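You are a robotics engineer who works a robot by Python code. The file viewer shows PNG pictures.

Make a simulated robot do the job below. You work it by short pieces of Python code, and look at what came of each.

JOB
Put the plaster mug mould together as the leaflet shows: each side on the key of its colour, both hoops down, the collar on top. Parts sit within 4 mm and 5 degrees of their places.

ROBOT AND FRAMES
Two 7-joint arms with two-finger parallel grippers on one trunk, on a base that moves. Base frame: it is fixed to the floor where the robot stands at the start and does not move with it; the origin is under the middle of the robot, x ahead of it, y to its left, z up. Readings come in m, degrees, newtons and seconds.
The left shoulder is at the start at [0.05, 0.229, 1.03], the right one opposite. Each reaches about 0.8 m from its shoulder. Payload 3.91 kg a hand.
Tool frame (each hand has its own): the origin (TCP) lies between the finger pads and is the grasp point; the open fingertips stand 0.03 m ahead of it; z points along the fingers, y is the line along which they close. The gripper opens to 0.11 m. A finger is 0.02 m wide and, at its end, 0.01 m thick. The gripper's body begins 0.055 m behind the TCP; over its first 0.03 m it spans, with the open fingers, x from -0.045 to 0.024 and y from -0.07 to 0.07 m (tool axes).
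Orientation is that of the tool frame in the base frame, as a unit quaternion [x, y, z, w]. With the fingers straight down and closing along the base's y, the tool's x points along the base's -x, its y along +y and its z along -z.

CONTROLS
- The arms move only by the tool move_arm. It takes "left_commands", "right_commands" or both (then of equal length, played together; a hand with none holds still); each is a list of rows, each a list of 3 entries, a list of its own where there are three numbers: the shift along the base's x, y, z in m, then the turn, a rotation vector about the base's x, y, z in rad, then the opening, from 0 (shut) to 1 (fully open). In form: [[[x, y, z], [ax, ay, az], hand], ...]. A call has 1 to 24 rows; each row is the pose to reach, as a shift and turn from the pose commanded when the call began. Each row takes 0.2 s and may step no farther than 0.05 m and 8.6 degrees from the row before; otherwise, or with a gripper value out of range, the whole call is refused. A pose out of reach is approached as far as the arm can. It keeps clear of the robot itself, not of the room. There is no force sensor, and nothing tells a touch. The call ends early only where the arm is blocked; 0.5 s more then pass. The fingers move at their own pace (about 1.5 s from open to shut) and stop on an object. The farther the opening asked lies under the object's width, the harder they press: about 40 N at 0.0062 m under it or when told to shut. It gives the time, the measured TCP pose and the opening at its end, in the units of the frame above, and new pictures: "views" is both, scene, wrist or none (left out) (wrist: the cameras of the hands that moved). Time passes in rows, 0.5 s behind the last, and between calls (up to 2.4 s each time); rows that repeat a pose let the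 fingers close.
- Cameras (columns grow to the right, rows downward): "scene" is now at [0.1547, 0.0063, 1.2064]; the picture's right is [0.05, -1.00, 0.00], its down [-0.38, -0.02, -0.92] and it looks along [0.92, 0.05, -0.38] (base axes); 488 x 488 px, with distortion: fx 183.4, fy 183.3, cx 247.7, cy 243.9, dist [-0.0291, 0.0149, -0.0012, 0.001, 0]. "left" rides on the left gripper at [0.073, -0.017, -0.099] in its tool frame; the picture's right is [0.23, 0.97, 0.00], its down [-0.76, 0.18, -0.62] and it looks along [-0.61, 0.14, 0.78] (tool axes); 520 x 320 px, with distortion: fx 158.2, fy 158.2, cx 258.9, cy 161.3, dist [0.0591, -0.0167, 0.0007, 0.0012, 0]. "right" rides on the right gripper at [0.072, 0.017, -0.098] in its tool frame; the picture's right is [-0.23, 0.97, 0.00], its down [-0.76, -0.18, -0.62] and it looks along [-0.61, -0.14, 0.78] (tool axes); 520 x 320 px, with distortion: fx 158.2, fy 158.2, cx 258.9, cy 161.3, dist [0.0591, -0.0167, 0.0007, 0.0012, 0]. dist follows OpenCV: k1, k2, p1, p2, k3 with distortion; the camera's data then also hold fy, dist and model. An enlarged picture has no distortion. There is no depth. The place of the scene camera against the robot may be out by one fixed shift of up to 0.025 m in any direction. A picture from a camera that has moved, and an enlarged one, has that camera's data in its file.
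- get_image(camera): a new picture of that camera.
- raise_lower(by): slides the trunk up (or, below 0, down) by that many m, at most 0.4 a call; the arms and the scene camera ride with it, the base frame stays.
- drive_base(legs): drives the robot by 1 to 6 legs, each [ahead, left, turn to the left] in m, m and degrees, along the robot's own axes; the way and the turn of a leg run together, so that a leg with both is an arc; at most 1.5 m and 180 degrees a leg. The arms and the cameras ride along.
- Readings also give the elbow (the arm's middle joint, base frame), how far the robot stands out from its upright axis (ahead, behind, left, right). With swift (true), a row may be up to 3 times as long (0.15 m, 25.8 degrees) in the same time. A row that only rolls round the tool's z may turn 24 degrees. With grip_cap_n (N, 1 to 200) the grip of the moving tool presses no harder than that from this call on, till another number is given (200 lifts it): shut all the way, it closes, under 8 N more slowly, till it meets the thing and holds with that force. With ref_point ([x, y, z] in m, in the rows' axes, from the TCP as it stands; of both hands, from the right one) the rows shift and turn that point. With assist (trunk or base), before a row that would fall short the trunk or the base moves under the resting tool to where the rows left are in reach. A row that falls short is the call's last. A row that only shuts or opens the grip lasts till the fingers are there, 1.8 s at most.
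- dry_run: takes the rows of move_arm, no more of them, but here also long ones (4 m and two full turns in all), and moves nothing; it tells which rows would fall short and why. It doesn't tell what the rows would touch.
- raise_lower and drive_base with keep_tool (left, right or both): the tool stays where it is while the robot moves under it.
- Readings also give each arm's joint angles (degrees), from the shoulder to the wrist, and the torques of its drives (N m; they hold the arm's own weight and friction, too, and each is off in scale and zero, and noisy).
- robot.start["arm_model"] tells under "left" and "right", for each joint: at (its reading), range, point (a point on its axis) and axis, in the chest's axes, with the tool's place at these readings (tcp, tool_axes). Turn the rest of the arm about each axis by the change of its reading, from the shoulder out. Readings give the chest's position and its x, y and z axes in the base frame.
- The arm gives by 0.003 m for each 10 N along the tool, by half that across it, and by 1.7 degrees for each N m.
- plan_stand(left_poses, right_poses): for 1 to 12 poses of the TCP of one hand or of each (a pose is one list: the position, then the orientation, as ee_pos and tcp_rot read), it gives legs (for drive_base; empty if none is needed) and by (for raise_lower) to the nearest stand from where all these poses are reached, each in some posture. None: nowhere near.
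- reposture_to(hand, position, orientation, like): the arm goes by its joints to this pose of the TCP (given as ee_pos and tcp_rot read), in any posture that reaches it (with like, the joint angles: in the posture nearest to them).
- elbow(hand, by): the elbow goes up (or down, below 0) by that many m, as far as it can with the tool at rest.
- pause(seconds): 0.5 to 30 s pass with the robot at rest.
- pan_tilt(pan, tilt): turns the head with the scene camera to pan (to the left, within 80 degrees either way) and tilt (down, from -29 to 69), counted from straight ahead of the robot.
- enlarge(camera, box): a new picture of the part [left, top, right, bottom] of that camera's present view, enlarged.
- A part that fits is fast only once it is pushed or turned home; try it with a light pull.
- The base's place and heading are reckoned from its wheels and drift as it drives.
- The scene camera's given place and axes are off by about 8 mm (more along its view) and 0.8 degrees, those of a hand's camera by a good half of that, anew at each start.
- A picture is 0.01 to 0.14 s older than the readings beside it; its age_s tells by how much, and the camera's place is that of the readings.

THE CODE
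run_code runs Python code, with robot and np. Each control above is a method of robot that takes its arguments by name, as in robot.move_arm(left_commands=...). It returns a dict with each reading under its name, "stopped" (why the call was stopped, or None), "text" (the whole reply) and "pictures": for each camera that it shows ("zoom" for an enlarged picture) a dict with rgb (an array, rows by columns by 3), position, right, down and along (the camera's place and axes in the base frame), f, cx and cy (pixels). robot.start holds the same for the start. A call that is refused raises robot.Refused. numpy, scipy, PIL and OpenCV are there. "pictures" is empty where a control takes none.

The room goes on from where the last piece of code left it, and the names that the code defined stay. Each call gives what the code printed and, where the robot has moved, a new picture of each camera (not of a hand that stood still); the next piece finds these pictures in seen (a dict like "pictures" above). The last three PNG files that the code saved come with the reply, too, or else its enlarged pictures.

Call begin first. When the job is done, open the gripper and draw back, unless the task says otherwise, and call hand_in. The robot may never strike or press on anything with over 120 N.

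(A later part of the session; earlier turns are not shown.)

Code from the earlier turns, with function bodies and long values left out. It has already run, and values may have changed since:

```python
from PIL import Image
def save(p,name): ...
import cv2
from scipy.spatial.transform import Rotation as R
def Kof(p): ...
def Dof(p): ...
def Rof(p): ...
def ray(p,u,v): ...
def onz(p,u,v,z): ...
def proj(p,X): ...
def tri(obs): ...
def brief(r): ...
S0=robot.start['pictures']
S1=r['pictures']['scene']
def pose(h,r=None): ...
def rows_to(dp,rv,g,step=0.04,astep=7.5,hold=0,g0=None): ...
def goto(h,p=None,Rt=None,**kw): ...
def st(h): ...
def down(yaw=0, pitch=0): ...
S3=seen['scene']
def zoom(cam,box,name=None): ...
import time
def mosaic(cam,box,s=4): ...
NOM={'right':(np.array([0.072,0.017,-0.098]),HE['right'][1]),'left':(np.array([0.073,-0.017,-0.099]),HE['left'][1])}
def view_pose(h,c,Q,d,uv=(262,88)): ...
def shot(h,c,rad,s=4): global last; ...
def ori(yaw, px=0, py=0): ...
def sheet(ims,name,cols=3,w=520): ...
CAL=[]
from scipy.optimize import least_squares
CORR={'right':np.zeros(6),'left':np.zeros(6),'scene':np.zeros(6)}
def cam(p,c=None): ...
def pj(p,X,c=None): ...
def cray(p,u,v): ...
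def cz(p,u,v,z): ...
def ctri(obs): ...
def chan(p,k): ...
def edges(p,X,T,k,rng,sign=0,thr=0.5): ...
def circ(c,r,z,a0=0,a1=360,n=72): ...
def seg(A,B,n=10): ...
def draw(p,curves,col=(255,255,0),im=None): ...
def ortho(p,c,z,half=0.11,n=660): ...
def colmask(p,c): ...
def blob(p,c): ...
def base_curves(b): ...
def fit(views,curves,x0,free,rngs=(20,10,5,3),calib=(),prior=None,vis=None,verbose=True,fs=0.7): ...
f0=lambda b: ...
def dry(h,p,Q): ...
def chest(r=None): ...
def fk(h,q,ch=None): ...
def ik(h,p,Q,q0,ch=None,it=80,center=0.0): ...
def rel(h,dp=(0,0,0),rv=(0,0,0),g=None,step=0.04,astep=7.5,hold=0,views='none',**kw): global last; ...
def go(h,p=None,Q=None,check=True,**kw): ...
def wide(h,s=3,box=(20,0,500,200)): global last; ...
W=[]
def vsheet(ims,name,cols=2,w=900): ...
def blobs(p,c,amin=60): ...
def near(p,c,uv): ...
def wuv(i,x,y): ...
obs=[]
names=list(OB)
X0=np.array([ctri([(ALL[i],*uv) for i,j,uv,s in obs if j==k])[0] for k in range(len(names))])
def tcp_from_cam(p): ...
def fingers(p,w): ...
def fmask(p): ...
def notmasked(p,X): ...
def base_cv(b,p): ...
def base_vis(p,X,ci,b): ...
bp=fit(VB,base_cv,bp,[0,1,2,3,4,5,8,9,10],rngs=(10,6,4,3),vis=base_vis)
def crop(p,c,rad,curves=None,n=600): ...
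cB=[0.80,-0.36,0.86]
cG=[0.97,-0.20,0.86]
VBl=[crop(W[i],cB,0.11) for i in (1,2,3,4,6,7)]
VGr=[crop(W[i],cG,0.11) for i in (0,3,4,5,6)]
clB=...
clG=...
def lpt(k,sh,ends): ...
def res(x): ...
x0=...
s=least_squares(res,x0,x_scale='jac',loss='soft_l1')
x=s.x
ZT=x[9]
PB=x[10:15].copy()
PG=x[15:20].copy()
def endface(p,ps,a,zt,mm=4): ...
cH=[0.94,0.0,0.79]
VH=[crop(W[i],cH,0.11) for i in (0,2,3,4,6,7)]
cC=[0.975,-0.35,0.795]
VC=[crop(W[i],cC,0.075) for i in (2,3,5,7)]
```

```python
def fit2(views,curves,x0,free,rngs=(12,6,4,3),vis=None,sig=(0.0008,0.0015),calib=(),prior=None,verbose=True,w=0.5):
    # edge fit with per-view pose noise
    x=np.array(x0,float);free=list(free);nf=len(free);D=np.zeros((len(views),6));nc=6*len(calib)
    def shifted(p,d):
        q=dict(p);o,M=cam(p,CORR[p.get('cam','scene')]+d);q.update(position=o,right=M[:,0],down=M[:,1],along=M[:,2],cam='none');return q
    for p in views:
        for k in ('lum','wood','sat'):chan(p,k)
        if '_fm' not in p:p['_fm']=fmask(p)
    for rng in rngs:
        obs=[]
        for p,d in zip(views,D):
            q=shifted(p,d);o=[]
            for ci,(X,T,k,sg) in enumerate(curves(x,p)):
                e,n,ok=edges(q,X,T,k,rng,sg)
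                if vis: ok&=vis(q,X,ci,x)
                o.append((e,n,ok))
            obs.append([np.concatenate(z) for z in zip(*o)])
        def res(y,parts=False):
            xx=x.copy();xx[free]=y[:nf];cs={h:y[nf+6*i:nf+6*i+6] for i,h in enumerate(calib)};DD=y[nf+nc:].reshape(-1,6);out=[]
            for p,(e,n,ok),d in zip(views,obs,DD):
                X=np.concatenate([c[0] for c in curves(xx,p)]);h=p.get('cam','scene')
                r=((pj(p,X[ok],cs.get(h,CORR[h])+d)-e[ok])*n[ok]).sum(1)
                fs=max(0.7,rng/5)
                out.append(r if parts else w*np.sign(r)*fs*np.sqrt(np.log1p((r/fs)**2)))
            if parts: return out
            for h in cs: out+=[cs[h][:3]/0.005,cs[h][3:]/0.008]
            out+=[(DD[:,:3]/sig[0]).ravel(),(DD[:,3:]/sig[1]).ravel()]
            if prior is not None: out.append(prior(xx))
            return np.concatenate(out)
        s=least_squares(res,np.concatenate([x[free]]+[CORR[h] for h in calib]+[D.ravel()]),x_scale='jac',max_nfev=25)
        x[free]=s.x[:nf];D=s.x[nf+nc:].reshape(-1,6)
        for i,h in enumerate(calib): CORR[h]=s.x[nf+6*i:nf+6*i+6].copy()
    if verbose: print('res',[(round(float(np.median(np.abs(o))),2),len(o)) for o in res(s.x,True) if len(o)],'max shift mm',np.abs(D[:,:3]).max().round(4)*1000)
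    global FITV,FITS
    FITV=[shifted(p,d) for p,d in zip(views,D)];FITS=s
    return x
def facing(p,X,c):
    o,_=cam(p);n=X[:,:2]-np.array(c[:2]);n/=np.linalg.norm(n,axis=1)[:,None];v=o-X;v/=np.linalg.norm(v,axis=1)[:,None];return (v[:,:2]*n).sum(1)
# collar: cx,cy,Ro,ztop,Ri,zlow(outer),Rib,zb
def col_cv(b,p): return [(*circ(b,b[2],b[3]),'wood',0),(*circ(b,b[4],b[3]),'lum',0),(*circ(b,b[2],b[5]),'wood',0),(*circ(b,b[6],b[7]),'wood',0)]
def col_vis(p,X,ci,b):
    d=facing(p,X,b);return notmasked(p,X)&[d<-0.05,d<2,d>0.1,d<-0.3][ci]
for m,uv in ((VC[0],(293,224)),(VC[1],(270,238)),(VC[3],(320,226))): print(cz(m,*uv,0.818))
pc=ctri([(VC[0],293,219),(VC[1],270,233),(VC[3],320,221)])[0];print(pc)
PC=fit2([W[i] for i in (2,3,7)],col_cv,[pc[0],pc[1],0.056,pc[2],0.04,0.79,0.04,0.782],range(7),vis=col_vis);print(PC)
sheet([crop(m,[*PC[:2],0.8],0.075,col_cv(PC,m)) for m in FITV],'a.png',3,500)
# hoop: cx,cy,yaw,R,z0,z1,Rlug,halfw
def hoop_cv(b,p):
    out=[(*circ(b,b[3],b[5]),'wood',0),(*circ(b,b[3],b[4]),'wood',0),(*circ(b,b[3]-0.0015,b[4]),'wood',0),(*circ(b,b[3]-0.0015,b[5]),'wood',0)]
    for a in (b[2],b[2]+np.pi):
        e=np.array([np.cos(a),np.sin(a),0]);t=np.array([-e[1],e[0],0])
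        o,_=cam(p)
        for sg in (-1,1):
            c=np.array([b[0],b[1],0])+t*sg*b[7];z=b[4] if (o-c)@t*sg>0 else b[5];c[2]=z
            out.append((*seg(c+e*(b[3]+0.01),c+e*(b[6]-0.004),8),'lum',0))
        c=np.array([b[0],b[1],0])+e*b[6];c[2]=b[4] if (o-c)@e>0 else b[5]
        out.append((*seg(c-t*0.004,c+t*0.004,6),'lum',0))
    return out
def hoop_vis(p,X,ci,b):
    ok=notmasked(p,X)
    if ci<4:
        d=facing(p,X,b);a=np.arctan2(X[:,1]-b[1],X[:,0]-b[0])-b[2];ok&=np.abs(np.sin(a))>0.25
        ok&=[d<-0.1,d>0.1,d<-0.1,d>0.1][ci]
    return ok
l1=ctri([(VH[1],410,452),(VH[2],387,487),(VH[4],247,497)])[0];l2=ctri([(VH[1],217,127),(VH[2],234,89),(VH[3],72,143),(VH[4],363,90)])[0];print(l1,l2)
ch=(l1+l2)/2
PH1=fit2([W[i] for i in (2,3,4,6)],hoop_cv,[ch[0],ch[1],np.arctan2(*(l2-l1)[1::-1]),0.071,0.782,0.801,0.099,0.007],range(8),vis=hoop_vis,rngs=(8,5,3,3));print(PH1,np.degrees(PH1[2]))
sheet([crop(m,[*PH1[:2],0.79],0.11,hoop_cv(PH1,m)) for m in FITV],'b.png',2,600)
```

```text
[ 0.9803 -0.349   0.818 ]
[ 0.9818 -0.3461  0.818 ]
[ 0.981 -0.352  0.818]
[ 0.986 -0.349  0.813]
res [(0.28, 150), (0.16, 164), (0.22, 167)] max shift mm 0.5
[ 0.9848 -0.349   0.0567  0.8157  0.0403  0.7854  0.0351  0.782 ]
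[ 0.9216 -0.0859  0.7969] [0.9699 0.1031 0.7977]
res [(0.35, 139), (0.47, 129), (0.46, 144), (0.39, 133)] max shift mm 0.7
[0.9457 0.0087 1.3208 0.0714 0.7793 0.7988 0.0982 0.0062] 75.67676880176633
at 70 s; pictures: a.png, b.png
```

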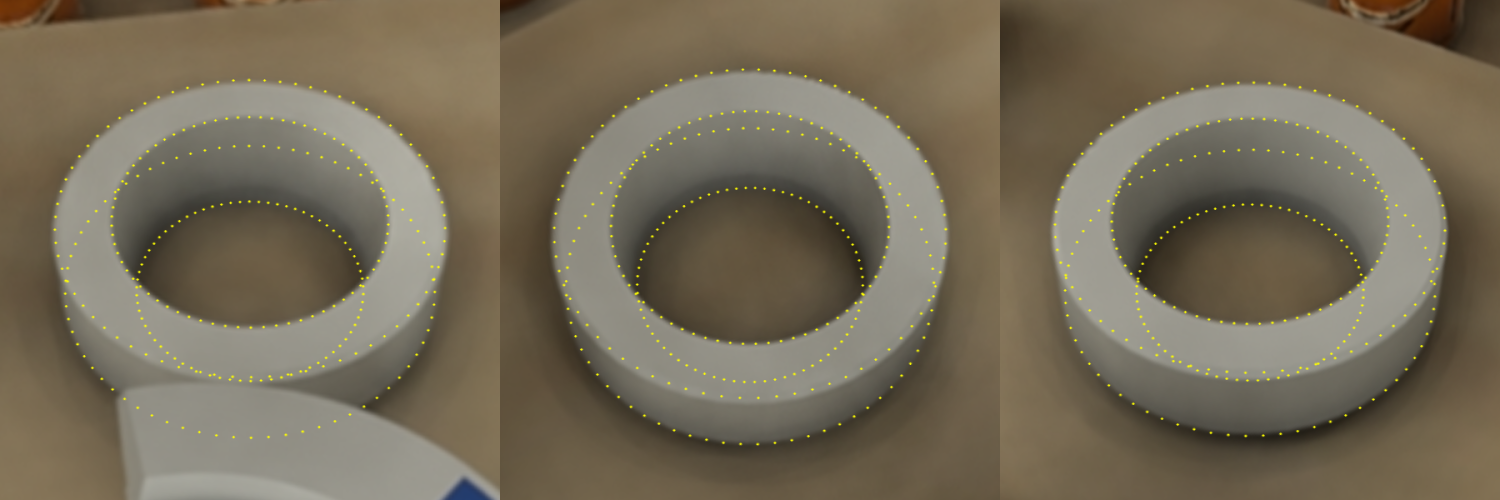

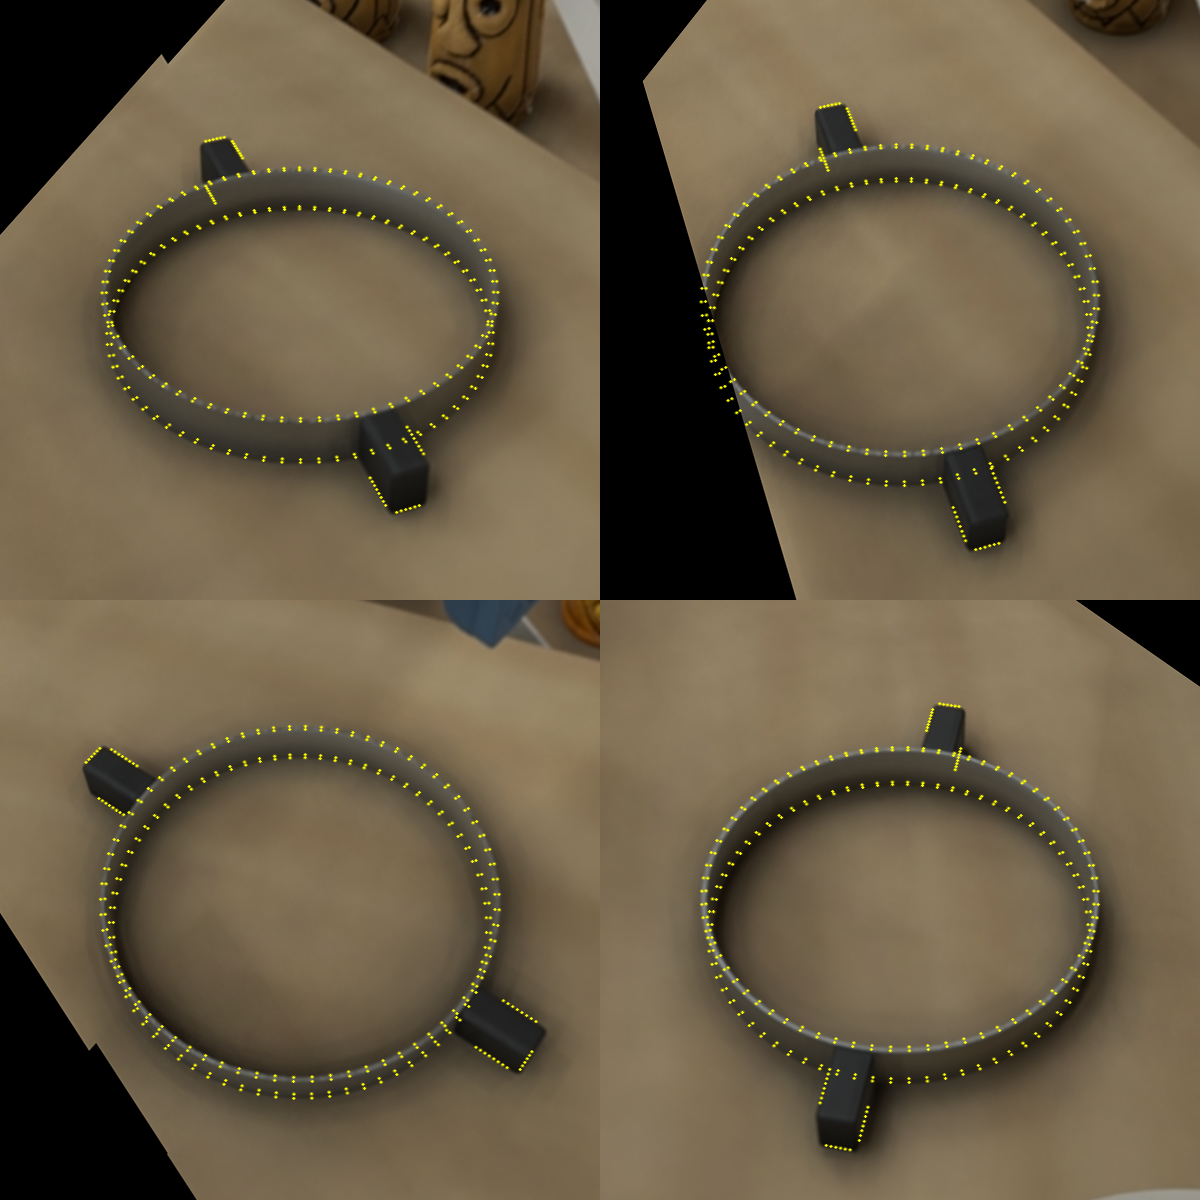

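```python
W2=[]
for p,o in [((0.70,-0.20,1.20),(-270,0,10)),((0.88,-0.10,1.20),(-270,12,15))]:
    if go('right',p,ori(*o),hold=1):
        st('right');W2.append(wide('right'))
for i,m in enumerate(W2): save(m,'ab'[i]+'.png')
```

```text
right t 71.9 p [ 0.6995 -0.2002  1.2013] z [-0.0024  0.1747 -0.9846] y [-1.      0.004   0.0032] w 0.1096 q [110.0, 49.6, -87.3, 101.0, -67.5, 96.8, 145.0] elb [0.516, -0.4538, 1.3026]
right t 74.2 p [ 0.8787 -0.1002  1.1985] z [ 0.211   0.2601 -0.9422] y [-0.9768  0.0213 -0.2129] w 0.1096 q [104.2, 19.8, -87.2, 57.7, -78.6, 84.4, 128.7] elb [0.6016, -0.3174, 1.3082]
at 75 s; pictures: scene, right, a.png, b.png
```

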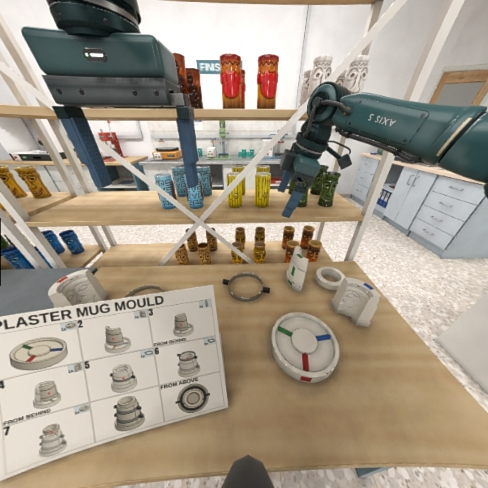

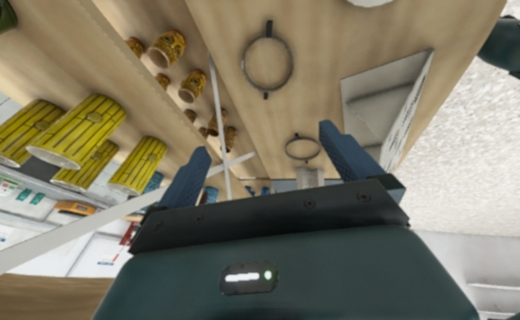

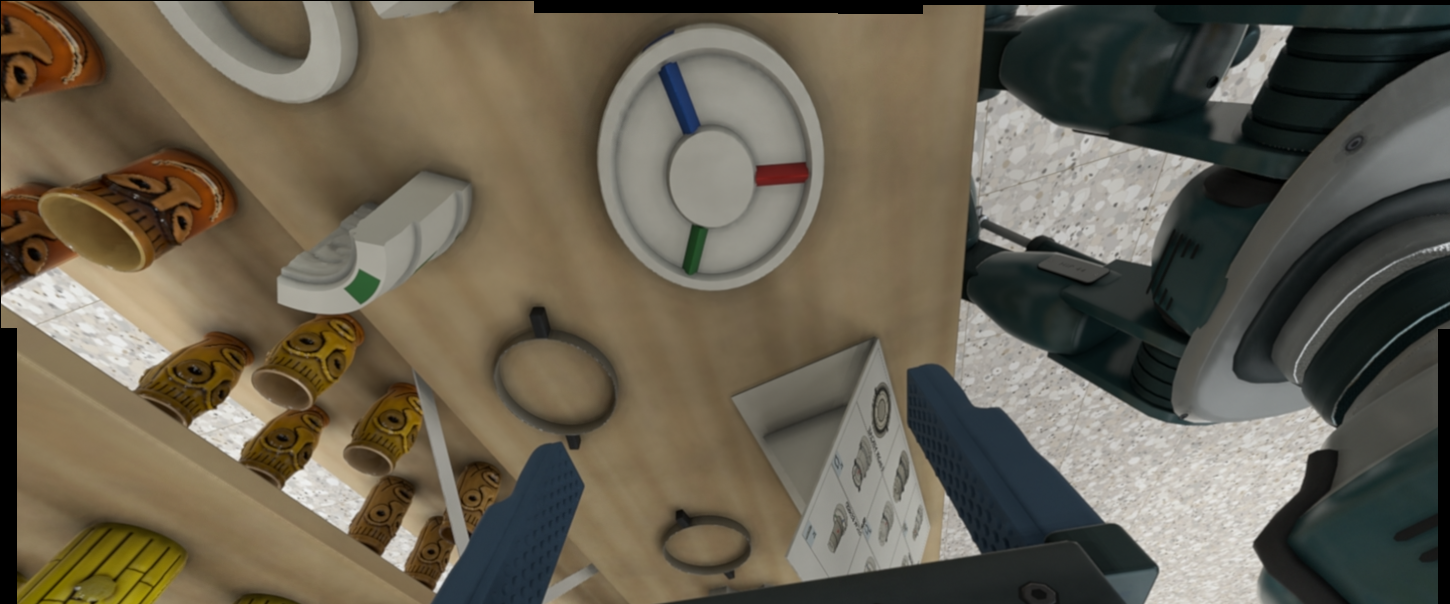

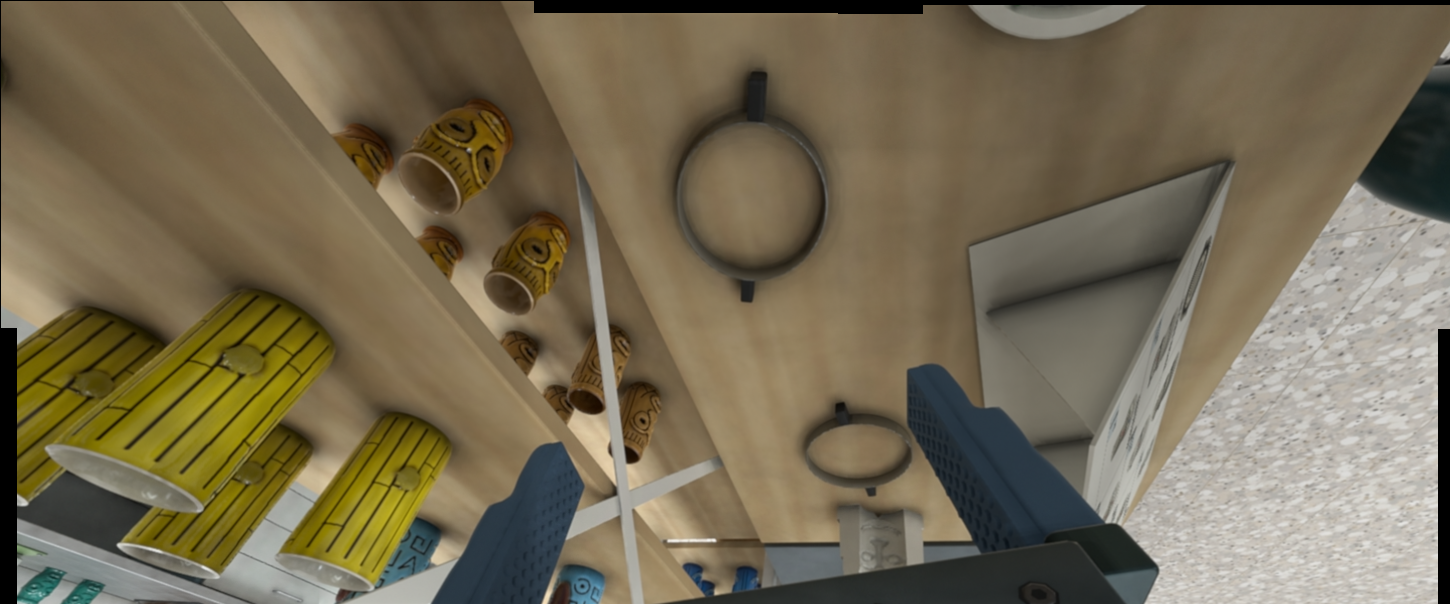

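```python
a,b=W2
print('leaf TR',ctri([(a,787,557),(b,1092,438)]))
print('leaf FR',ctri([(a,878,338),(b,1234,160)]),cz(a,878,338,0.78))
print('foot BR',ctri([(a,731,397),(b,968,245)]))
print('leaf FL',cz(a,930,526,0.78))
print('table front',cz(a,984,20,0.78),cz(a,963,300,0.78),cz(a,941,550,0.78),cz(b,1440,50,0.78),cz(b,1130,512,0.78))
print('table back',cz(a,80,0,0.78),cz(a,415,372,0.78),cz(b,500,0,0.78),cz(b,760,542,0.78))
print('hoop2 lugs',ctri([(a,682,513),(b,840,406)]),ctri([(a,730,576),(b,871,492)]))
print('red',cz(b,838,506,0.78),cz(b,922,512,0.78))
print('cross',tri([(S3,203,218),(S1,211,190),(S0['scene'],221,205)]), 'mug',cz(b,270,325,1.05))
print('hip ring',tri([(W[7]['raw'],437,172),(a['raw'],401,130)]))
for z in (0.85,0.9,0.95):print(cz(a,1255,238,z),cz(a,1172,400,z))
print('thigh',cz(a,1000,70,0.6),cz(a,1170,220,0.78))
```

```text
leaf TR (array([0.7035, 0.0783, 1.0391]), [0.0028, 0.0028])
leaf FR (array([0.5576, 0.0459, 0.7801]), [0.001, 0.001]) [0.557  0.0471 0.78  ]
foot BR (array([0.7454, 0.0876, 0.7776]), [0.0009, 0.0009])
leaf FL [0.4652 0.4526 0.78  ]
table front [ 0.4778 -0.213   0.78  ] [0.4635 0.0223 0.78  ] [0.4383 0.5375 0.78  ] [ 0.472  -0.0056  0.78  ] [0.443  0.5728 0.78  ]
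table back [ 1.1186 -0.374   0.78  ] [ 1.1056 -0.0468  0.78  ] [ 1.1117 -0.169   0.78  ] [1.067  0.6933 0.78  ]
hoop2 lugs (array([0.8793, 0.307 , 0.7709]), [0.0012, 0.0012]) (array([0.838 , 0.4893, 0.7938]), [0.0005, 0.0005])
red [0.8957 0.5523 0.78  ] [0.7516 0.5728 0.78  ]
cross (array([1.2252, 0.2155, 1.0081]), [0.0055, 0.0062, 0.0023]) mug [ 1.2227 -0.0871  1.05  ]
hip ring (array([0.0607, 0.3427, 0.6581]), [0.0361, 0.0361])
[ 0.2416 -0.0178  0.85  ] [0.2323 0.1716 0.85  ]
[ 0.2918 -0.0496  0.9   ] [0.2836 0.1182 0.9   ]
[ 0.342  -0.0815  0.95  ] [0.3349 0.0648 0.95  ]
thigh [ 0.3813 -0.1367  0.6   ] [ 0.2683 -0.0149  0.78  ]
at 75 s; pictures: none, as the robot has not moved
```

```python
go('right',[0.70,-0.42,1.16],ori(-150,5,0));go('right',[0.64,-0.45,1.13],ori(-90,10,0));st('right')
WL=[]
for p,o in [((0.70,-0.02,1.14),(0,5,-5)),((0.70,-0.14,1.05),(0,10,-10)),((0.80,-0.10,1.06),(-30,15,-15)),((0.82,-0.03,1.08),(90,15,-10)),((0.78,-0.12,1.06),(180,10,-10)),((0.76,-0.06,1.07),(250,10,-10))]:
    if go('left',p,ori(*o),hold=1):
        st('left');WL.append(wide('left'))
vsheet(WL,'a.png')
```

```text
right t 80.7 p [ 0.6398 -0.4504  1.1308] z [ 0.1733 -0.0008 -0.9849] y [0.9848 0.0072 0.1733] w 0.1096 q [97.6, 89.7, -81.2, 111.1, -87.7, 96.0, -69.1] elb [0.3299, -0.5394, 1.2351]
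left t 82.4 p [ 0.7021 -0.0197  1.1399] z [ 0.0878 -0.0859 -0.9924] y [ 0.0058  0.9963 -0.0858] w 0.1099 q [106.8, 14.7, -92.7, 93.0, -77.7, 84.9, -101.6] elb [0.6087, 0.2855, 1.322]
left t 84.3 p [ 0.7015 -0.1385  1.0491] z [ 0.1729 -0.1745 -0.9694] y [ 0.0133  0.9845 -0.1749] w 0.1099 q [98.4, -3.4, -99.3, 82.0, -89.7, 70.7, -93.5] elb [0.6176, 0.1898, 1.2721]
left t 86.3 p [ 0.7976 -0.101   1.0599] z [ 0.2539 -0.2531 -0.9335] y [ 0.5112  0.8544 -0.0926] w 0.1099 q [96.2, 2.2, -98.0, 71.5, -90.7, 65.5, -139.0] elb [0.624, 0.2215, 1.265]
left t 90.3 p [ 0.8193 -0.0296  1.0795] z [ 0.2576 -0.1722 -0.9508] y [-0.9661 -0.0298 -0.2563] w 0.1099 q [99.2, 10.0, -98.2, 73.9, -88.8, 70.7, -24.6] elb [0.6162, 0.2593, 1.2749]
left t 94.0 p [ 0.7781 -0.121   1.0617] z [ 0.1706 -0.1749 -0.9697] y [-0.0171 -0.9845  0.1746] w 0.1099 q [97.4, -4.5, -98.9, 64.7, -84.9, 71.7, 69.3] elb [0.6188, 0.1824, 1.2694]
left t 97.0 p [ 0.7613 -0.0599  1.0696] z [ 0.1719 -0.1656 -0.9711] y [ 0.9211 -0.3226  0.218 ] w 0.1099 q [101.6, 7.5, -101.8, 81.2, -83.7, 69.6, 143.7] elb [0.6201, 0.248, 1.2938]
at 98 s; pictures: scene, right, left, a.png
```

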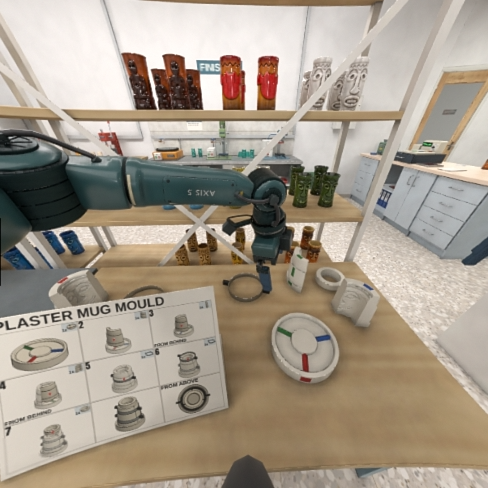

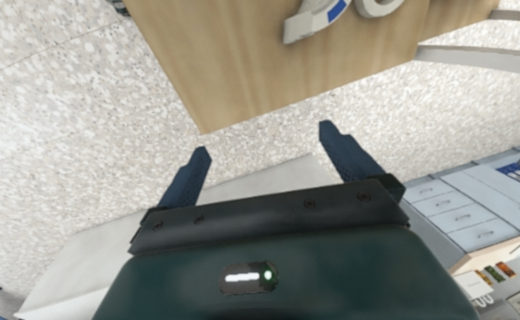

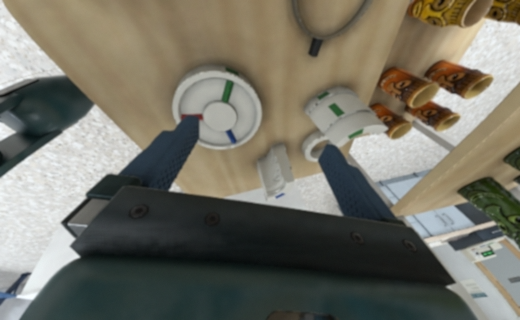

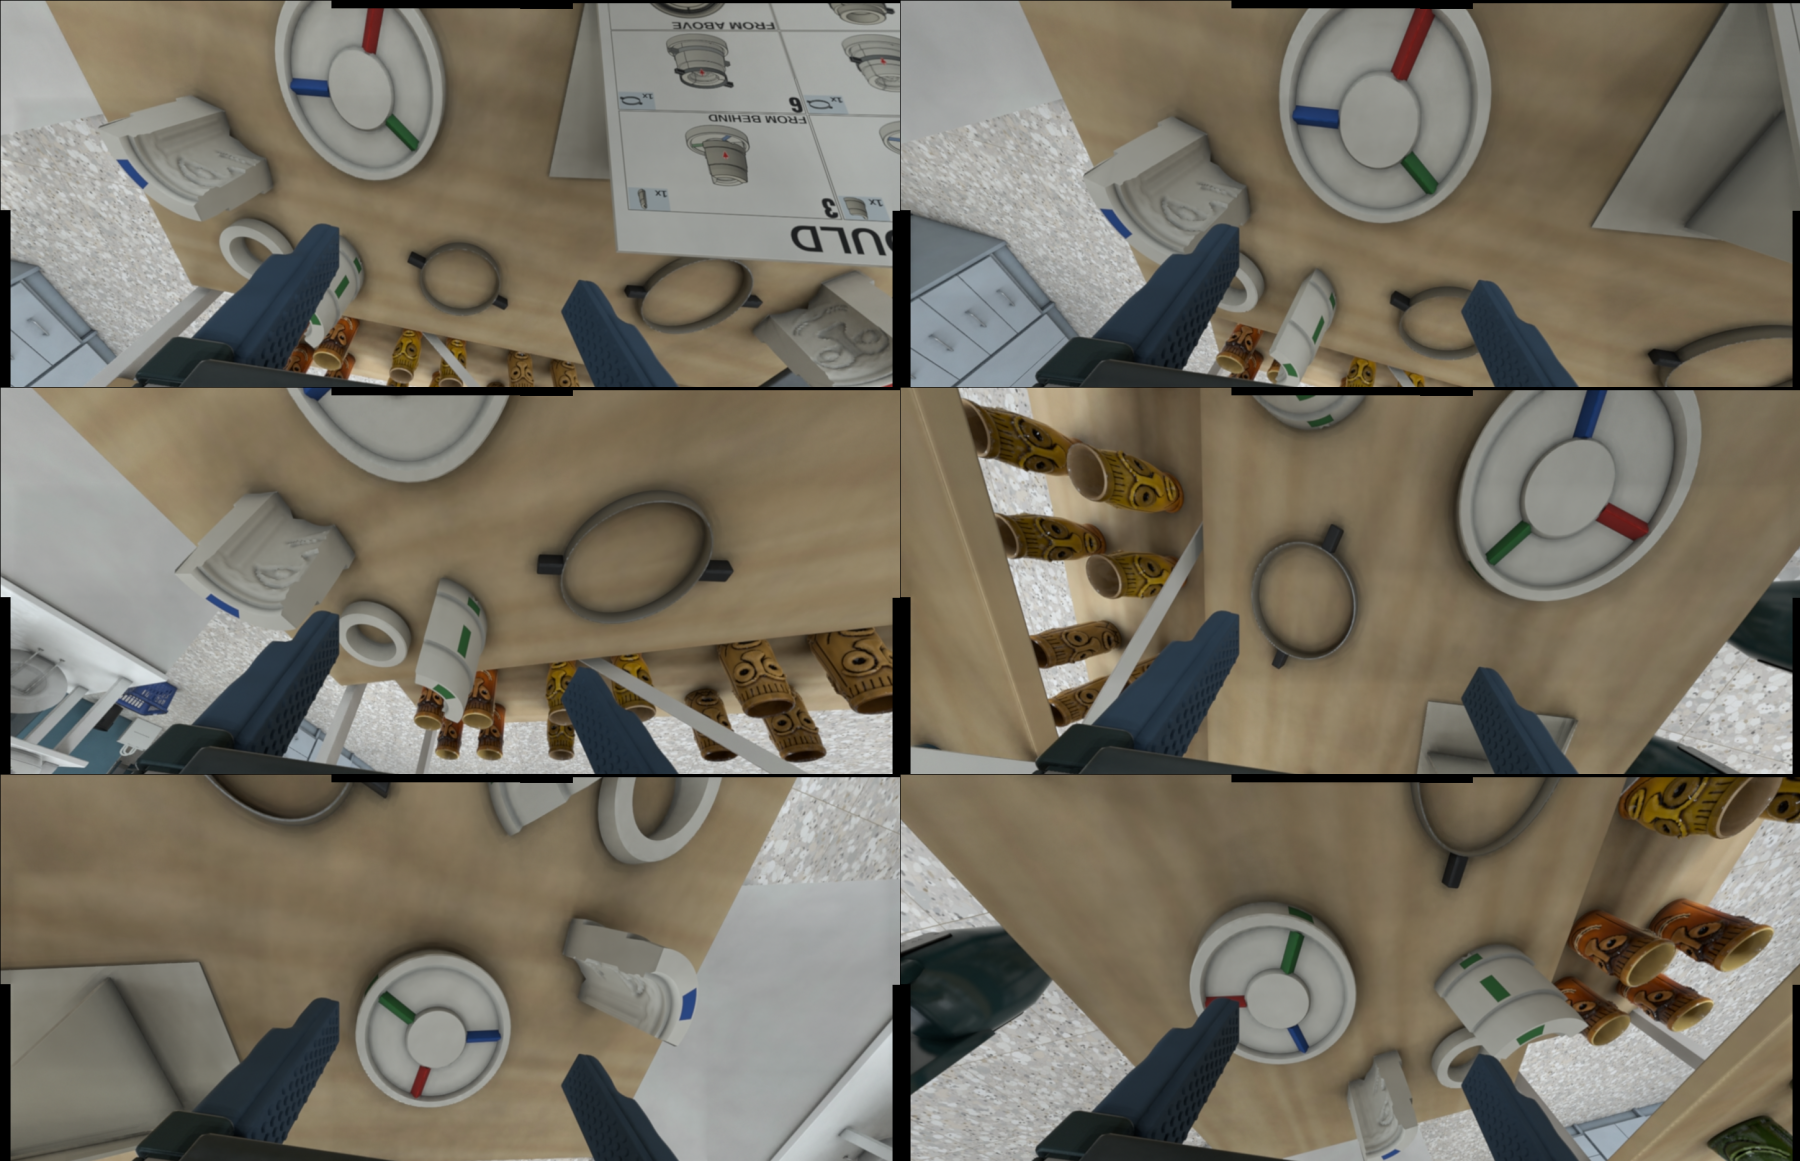

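```python
OBL={'bt':('b',[(0,131,173),(1,1115,224),(2,223,606),(4,688,1003),(5,1391,1154)]),
'gt':('g',[(1,1289,369),(2,443,692),(5,1530,1034)]),
'rk':('r',[(3,1622,522),(4,421,1081)]),
'bk':('b',[(0,310,87),(1,1316,117),(4,483,1036),(5,1298,1038)]),
'gk':('g',[(0,402,133),(1,1419,174),(3,1508,543),(4,396,1007),(5,1293,952)])}
ALL=W+CAL+WL;obs2=list(obs)
for k,(c,l) in OBL.items():
    for i,x,y in l: obs2.append((16+i,names.index(k),near(WL[i],c,wuv(i,x,y)),1.0 if k[1]=='t' else 2.5))
def res(x):
    X=x[12:27].reshape(-1,3);D=x[27:].reshape(-1,6)
    return np.concatenate([(pj(ALL[i],X[j],(x[:6] if i<16 else x[6:12])+D[i])[0]-uv)/s for i,j,uv,s in obs2]+[x[:3]/0.005,x[3:6]/0.008,x[6:9]/0.005,x[9:12]/0.008,(D[:,:3]/0.0008).ravel(),(D[:,3:]/0.0015).ravel()])
s=least_squares(res,np.r_[CORR['right'],np.zeros(6),X0.ravel(),np.zeros(6*len(ALL))],x_scale='jac');print(s.x[:6],s.x[6:12],s.x[12:27].reshape(-1,3),2*s.cost)
CORR['right']=s.x[:6].copy();CORR['left']=s.x[6:12].copy()
Ms=[m['tcp'][1].inv().as_matrix()@Rof(m) for m in WL];ts=[m['tcp'][1].inv().apply(m['position']-m['tcp'][0]) for m in WL]
print(np.mean(ts,0),np.std(ts,0));NOM['left']=(np.array([0.073,-0.017,-0.099])*0.6+0.4*np.mean(ts,0),R.from_matrix(Ms).mean().as_matrix())
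NOM['right']=(np.array([0.072,0.017,-0.0973]),NOM['right'][1])
t0=time.time()
VB=[W[i] for i in (0,1,5,6,7)]+[W2[0]]+[CAL[i] for i in (0,2,3,5,7)]+[WL[i] for i in (0,1,3,4,5)]
bp=fit2(VB,base_cv,bp,[0,1,2,3,4,5,8,9,10],rngs=(6,3,3),vis=base_vis,calib=['right','left']);print(bp,np.degrees(bp[2]),CORR,time.time()-t0)
ims=[]
for m,w in ((W[7],0.1096),(WL[4],0.1099)):
    im=draw(m,fingers(m,w));ims.append(cv2.resize(im[330:604,380:1130],None,fx=2,fy=2,interpolation=cv2.INTER_CUBIC))
Image.fromarray(np.vstack(ims)).save('a.png')
```

```text
[-0.0014 -0.0022 -0.0107  0.0011  0.0011 -0.0011] [-0.004  -0.0031  0.0074 -0.0004  0.0002 -0.0019] [[ 0.8117 -0.3721  0.9295]
 [ 0.9666 -0.1947  0.9291]
 [ 0.646  -0.1573  0.8111]
 [ 0.7159 -0.2268  0.8118]
 [ 0.7355 -0.1151  0.8126]] 40.711490008339304
[ 0.074  -0.0176 -0.0985] [0.0015 0.0007 0.0003]
res [(0.18, 73), (0.11, 99), (0.15, 135), (0.22, 99), (0.17, 77), (0.32, 111), (0.15, 132), (0.13, 116), (0.18, 132), (0.17, 126), (0.16, 122), (0.15, 115), (0.08, 114), (0.14, 97), (0.33, 130), (0.18, 108)] max shift mm 1.0
[ 0.7058 -0.1677  2.9695  0.0958  0.8164  0.0848  1.9199 -1.9199  0.8099
  0.0074  0.7814] 170.141552644189 {'right': array([-0.0015, -0.0022, -0.0119,  0.0006,  0.0018, -0.0011]), 'left': array([-0.0047, -0.0034,  0.0072,  0.0002,  0.0021, -0.0003]), 'scene': array([0., 0., 0., 0., 0., 0.]), 'none': array([0., 0., 0., 0., 0., 0.])} 37.3144257068634
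at 98 s; pictures: a.png
```

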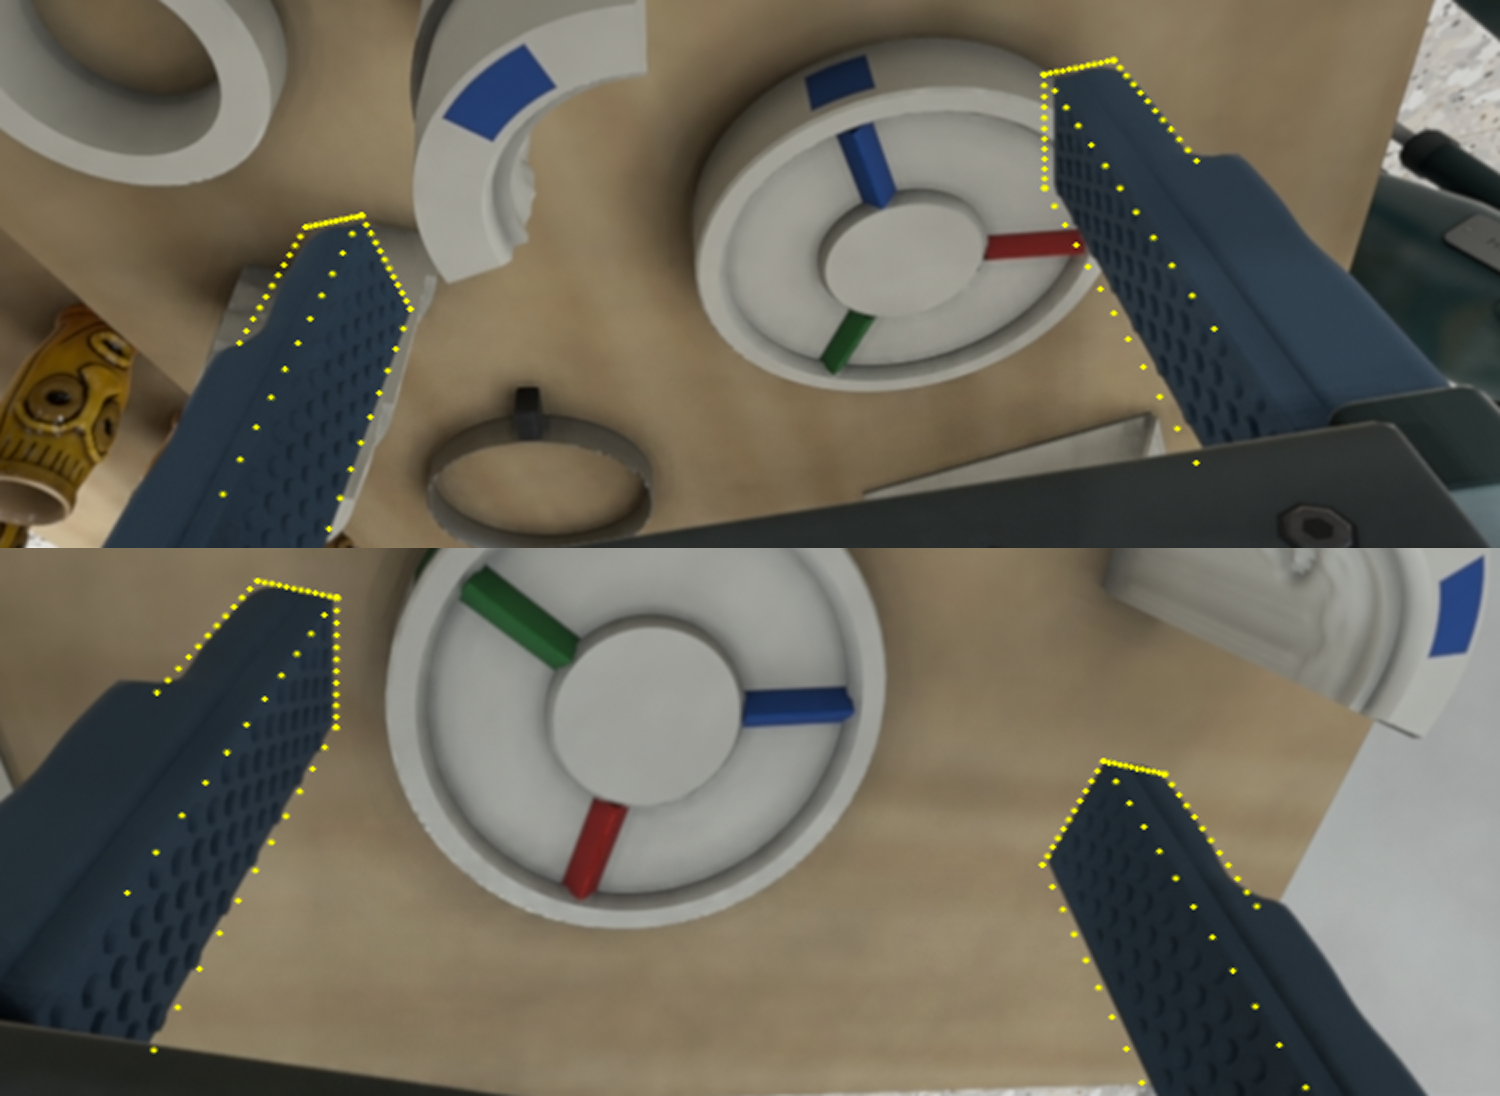

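```python
BV=list(FITV)
def bpt(r,a,z,t=0):
    a=bp[2]+np.radians(a);return np.array([bp[0]+r*np.cos(a)-t*np.sin(a),bp[1]+r*np.sin(a)+t*np.cos(a),z])
def enh(a,lo=50,k=2.0): return np.clip((np.asarray(a).astype(float)-lo)*k,0,255).astype(np.uint8)
KV=[crop(BV[i],bpt(0.06,0,0.81),0.04) for i in (1,2,3,4,6,14)]
sheet([enh(k['rgb'],10,1.5) for k in KV],'a.png',3,600)
```

```text
at 98 s; pictures: a.png
```

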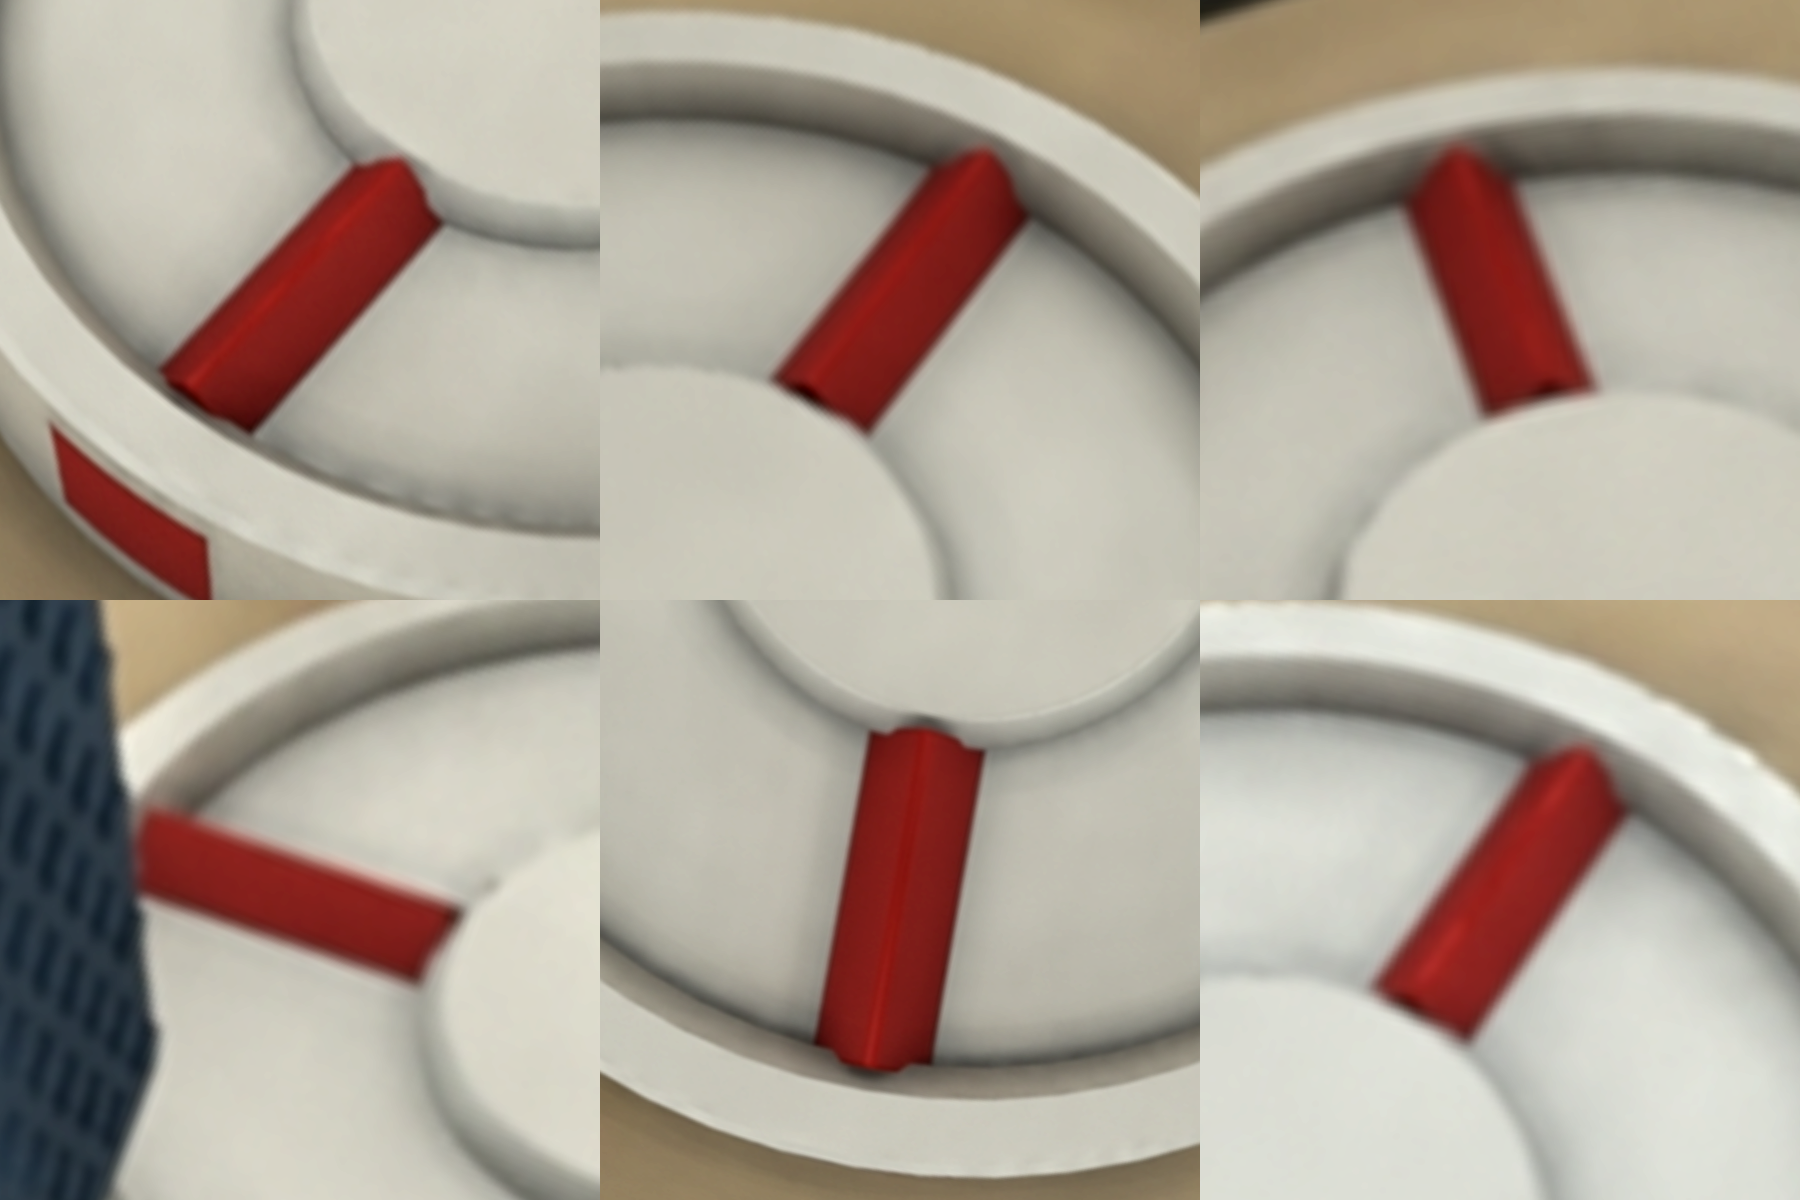

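```python
def tq(V,l):
    X,e=ctri([(V[i],x%600,y%600) for i,x,y in l]);print(X,'r',np.linalg.norm(X[:2]-bp[:2]).round(4),e);return X
tq(KV,[(4,816,1045),(1,1030,212),(2,1517,183),(5,1629,806)])
tq(KV,[(4,932,1064),(1,933,169),(2,1405,204),(5,1528,761)])
tq(KV,[(4,870,1070),(1,986,148),(2,1458,144),(5,1586,744),(0,186,376)])
tq(KV,[(4,871,733),(0,353,166)]);tq(KV,[(4,985,750),(0,442,222)])
CORR['right']=np.array([-0.0014,-0.0022,-0.0108,0.001,0.0012,-0.001])
go('left',[0.72,0.05,1.20],ori(200,10,0));go('left',[0.72,0.25,1.22],ori(90,10,0));go('left',[0.76,0.42,1.20],ori(20,10,0),hold=1);st('left')
WR=[wide('left')];save(WR[0],'a.png')
```

```text
[ 0.6274 -0.1462  0.8104] r 0.0813 [0.0002, 0.0005, 0.0011, 0.0005]
[ 0.6249 -0.1616  0.8101] r 0.0811 [0.0002, 0.0002, 0.0004, 0.0003]
[ 0.6248 -0.1535  0.8187] r 0.0822 [0.0009, 0.0003, 0.0007, 0.0002, 0.0007]
[ 0.669  -0.1536  0.81  ] r 0.0394 [0.0, 0.0]
[ 0.6666 -0.1688  0.8104] r 0.0392 [0.0001, 0.0001]
left t 105.2 p [0.7591 0.4191 1.2004] z [ 0.1798  0.0018 -0.9837] y [-0.3406  0.9382 -0.0606] w 0.1099 q [107.5, 64.8, -85.5, 83.9, -88.2, 101.3, -140.2] elb [0.4563, 0.4979, 1.2759]
at 106 s; pictures: scene, left, a.png
```

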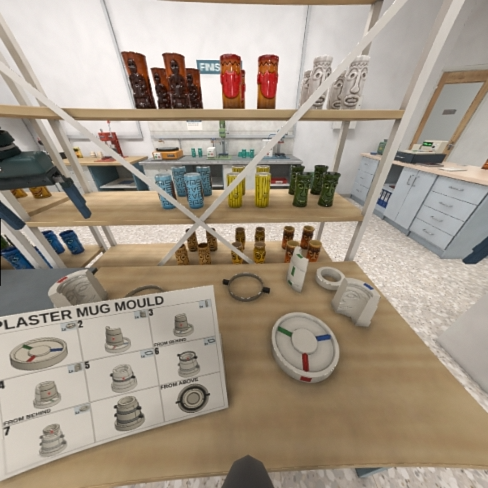

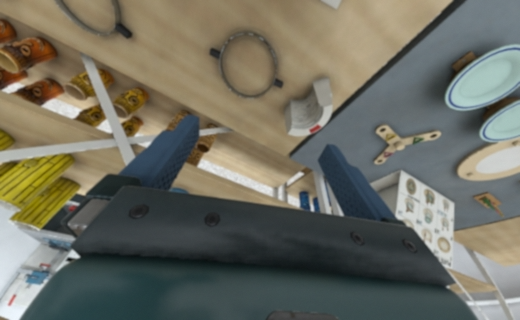

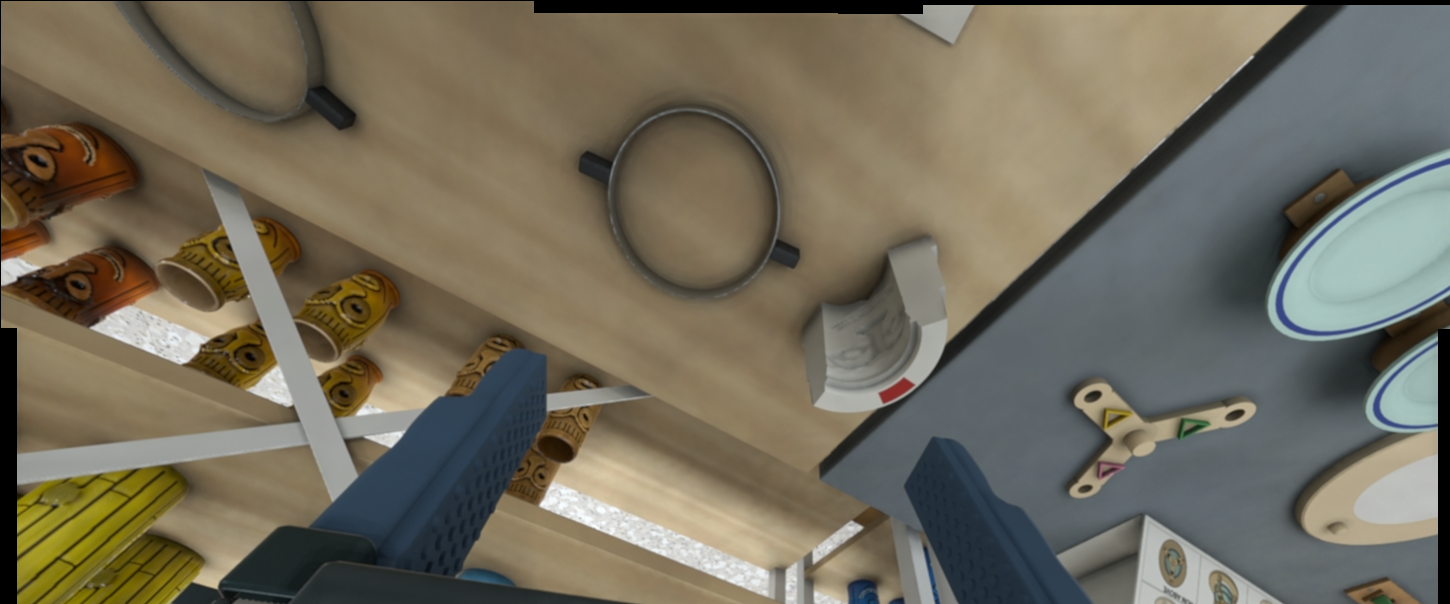

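```python
print(cz(WR[0],897,391,0.927),cz(WR[0],820,478,0.78),cz(WR[0],1310,5,0.78))
go('left',[0.76,0.30,1.20],ori(20,10,0))
last=robot.drive_base(legs=[[0,0.28,0]]);brief(last)
WR=[]
for p,o in [((0.80,0.52,1.10),(20,10,0)),((0.85,0.58,1.06),(90,10,0)),((0.85,0.62,1.06),(165,10,0))]:
    if go('left',p,ori(*o),hold=1):
        st('left');WR.append(wide('left'))
VR=[crop(m,[0.84,0.60,0.86],0.11) for m in WR];sheet(VR,'a.png',3,600)
```

```text
[0.8279 0.6005 0.927 ] [1.0576 0.723  0.78  ] [0.5086 0.6751 0.78  ]
stopped None
time_s 109.9
left_ee_pos [0.7673, 0.5768, 1.201]
left_tcp_rot [-0.168, 0.982, -0.015, 0.085]
left_grip_width 0.1099
left_joint angles [108.4, 54.6, -86.6, 92.2, -84.6, 100.0, -121.7]
left_elbow [0.5037, 0.7486, 1.2924]
right_ee_pos [0.6404, -0.1739, 1.1303]
right_tcp_rot [0.706, 0.703, 0.061, 0.062]
right_grip_width 0.1096
right_joint angles [97.9, 89.4, -80.9, 110.9, -87.5, 96.6, -68.7]
right_elbow [0.3333, -0.2624, 1.2359]
robot x, y, heading [0.2646, 0.2775, -0.7]
chest position [0.2657, 0.2775, 1.2289]
trunk travel left (down, up) [-0.448, 0.055]
left t 111.3 p [0.8003 0.5212 1.0977] z [ 0.1697  0.0016 -0.9855] y [-0.3372  0.9397 -0.0566] w 0.1099 q [97.3, 47.0, -90.2, 91.4, -91.9, 88.1, -114.9] elb [0.5442, 0.7198, 1.2576]
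left t 114.1 p [0.8526 0.5795 1.0606] z [ 0.1705  0.0048 -0.9853] y [-0.9853 -0.0067 -0.1705] w 0.1099 q [92.3, 45.7, -90.4, 75.7, -94.1, 83.2, -59.0] elb [0.5532, 0.714, 1.2391]
left t 117.1 p [0.8474 0.6199 1.0603] z [ 0.1752  0.0032 -0.9845] y [-0.2525 -0.9664 -0.0481] w 0.1099 q [92.6, 49.8, -90.5, 74.5, -93.3, 82.9, 10.6] elb [0.5357, 0.7306, 1.2363]
at 118 s; pictures: scene, right, left, a.png
```

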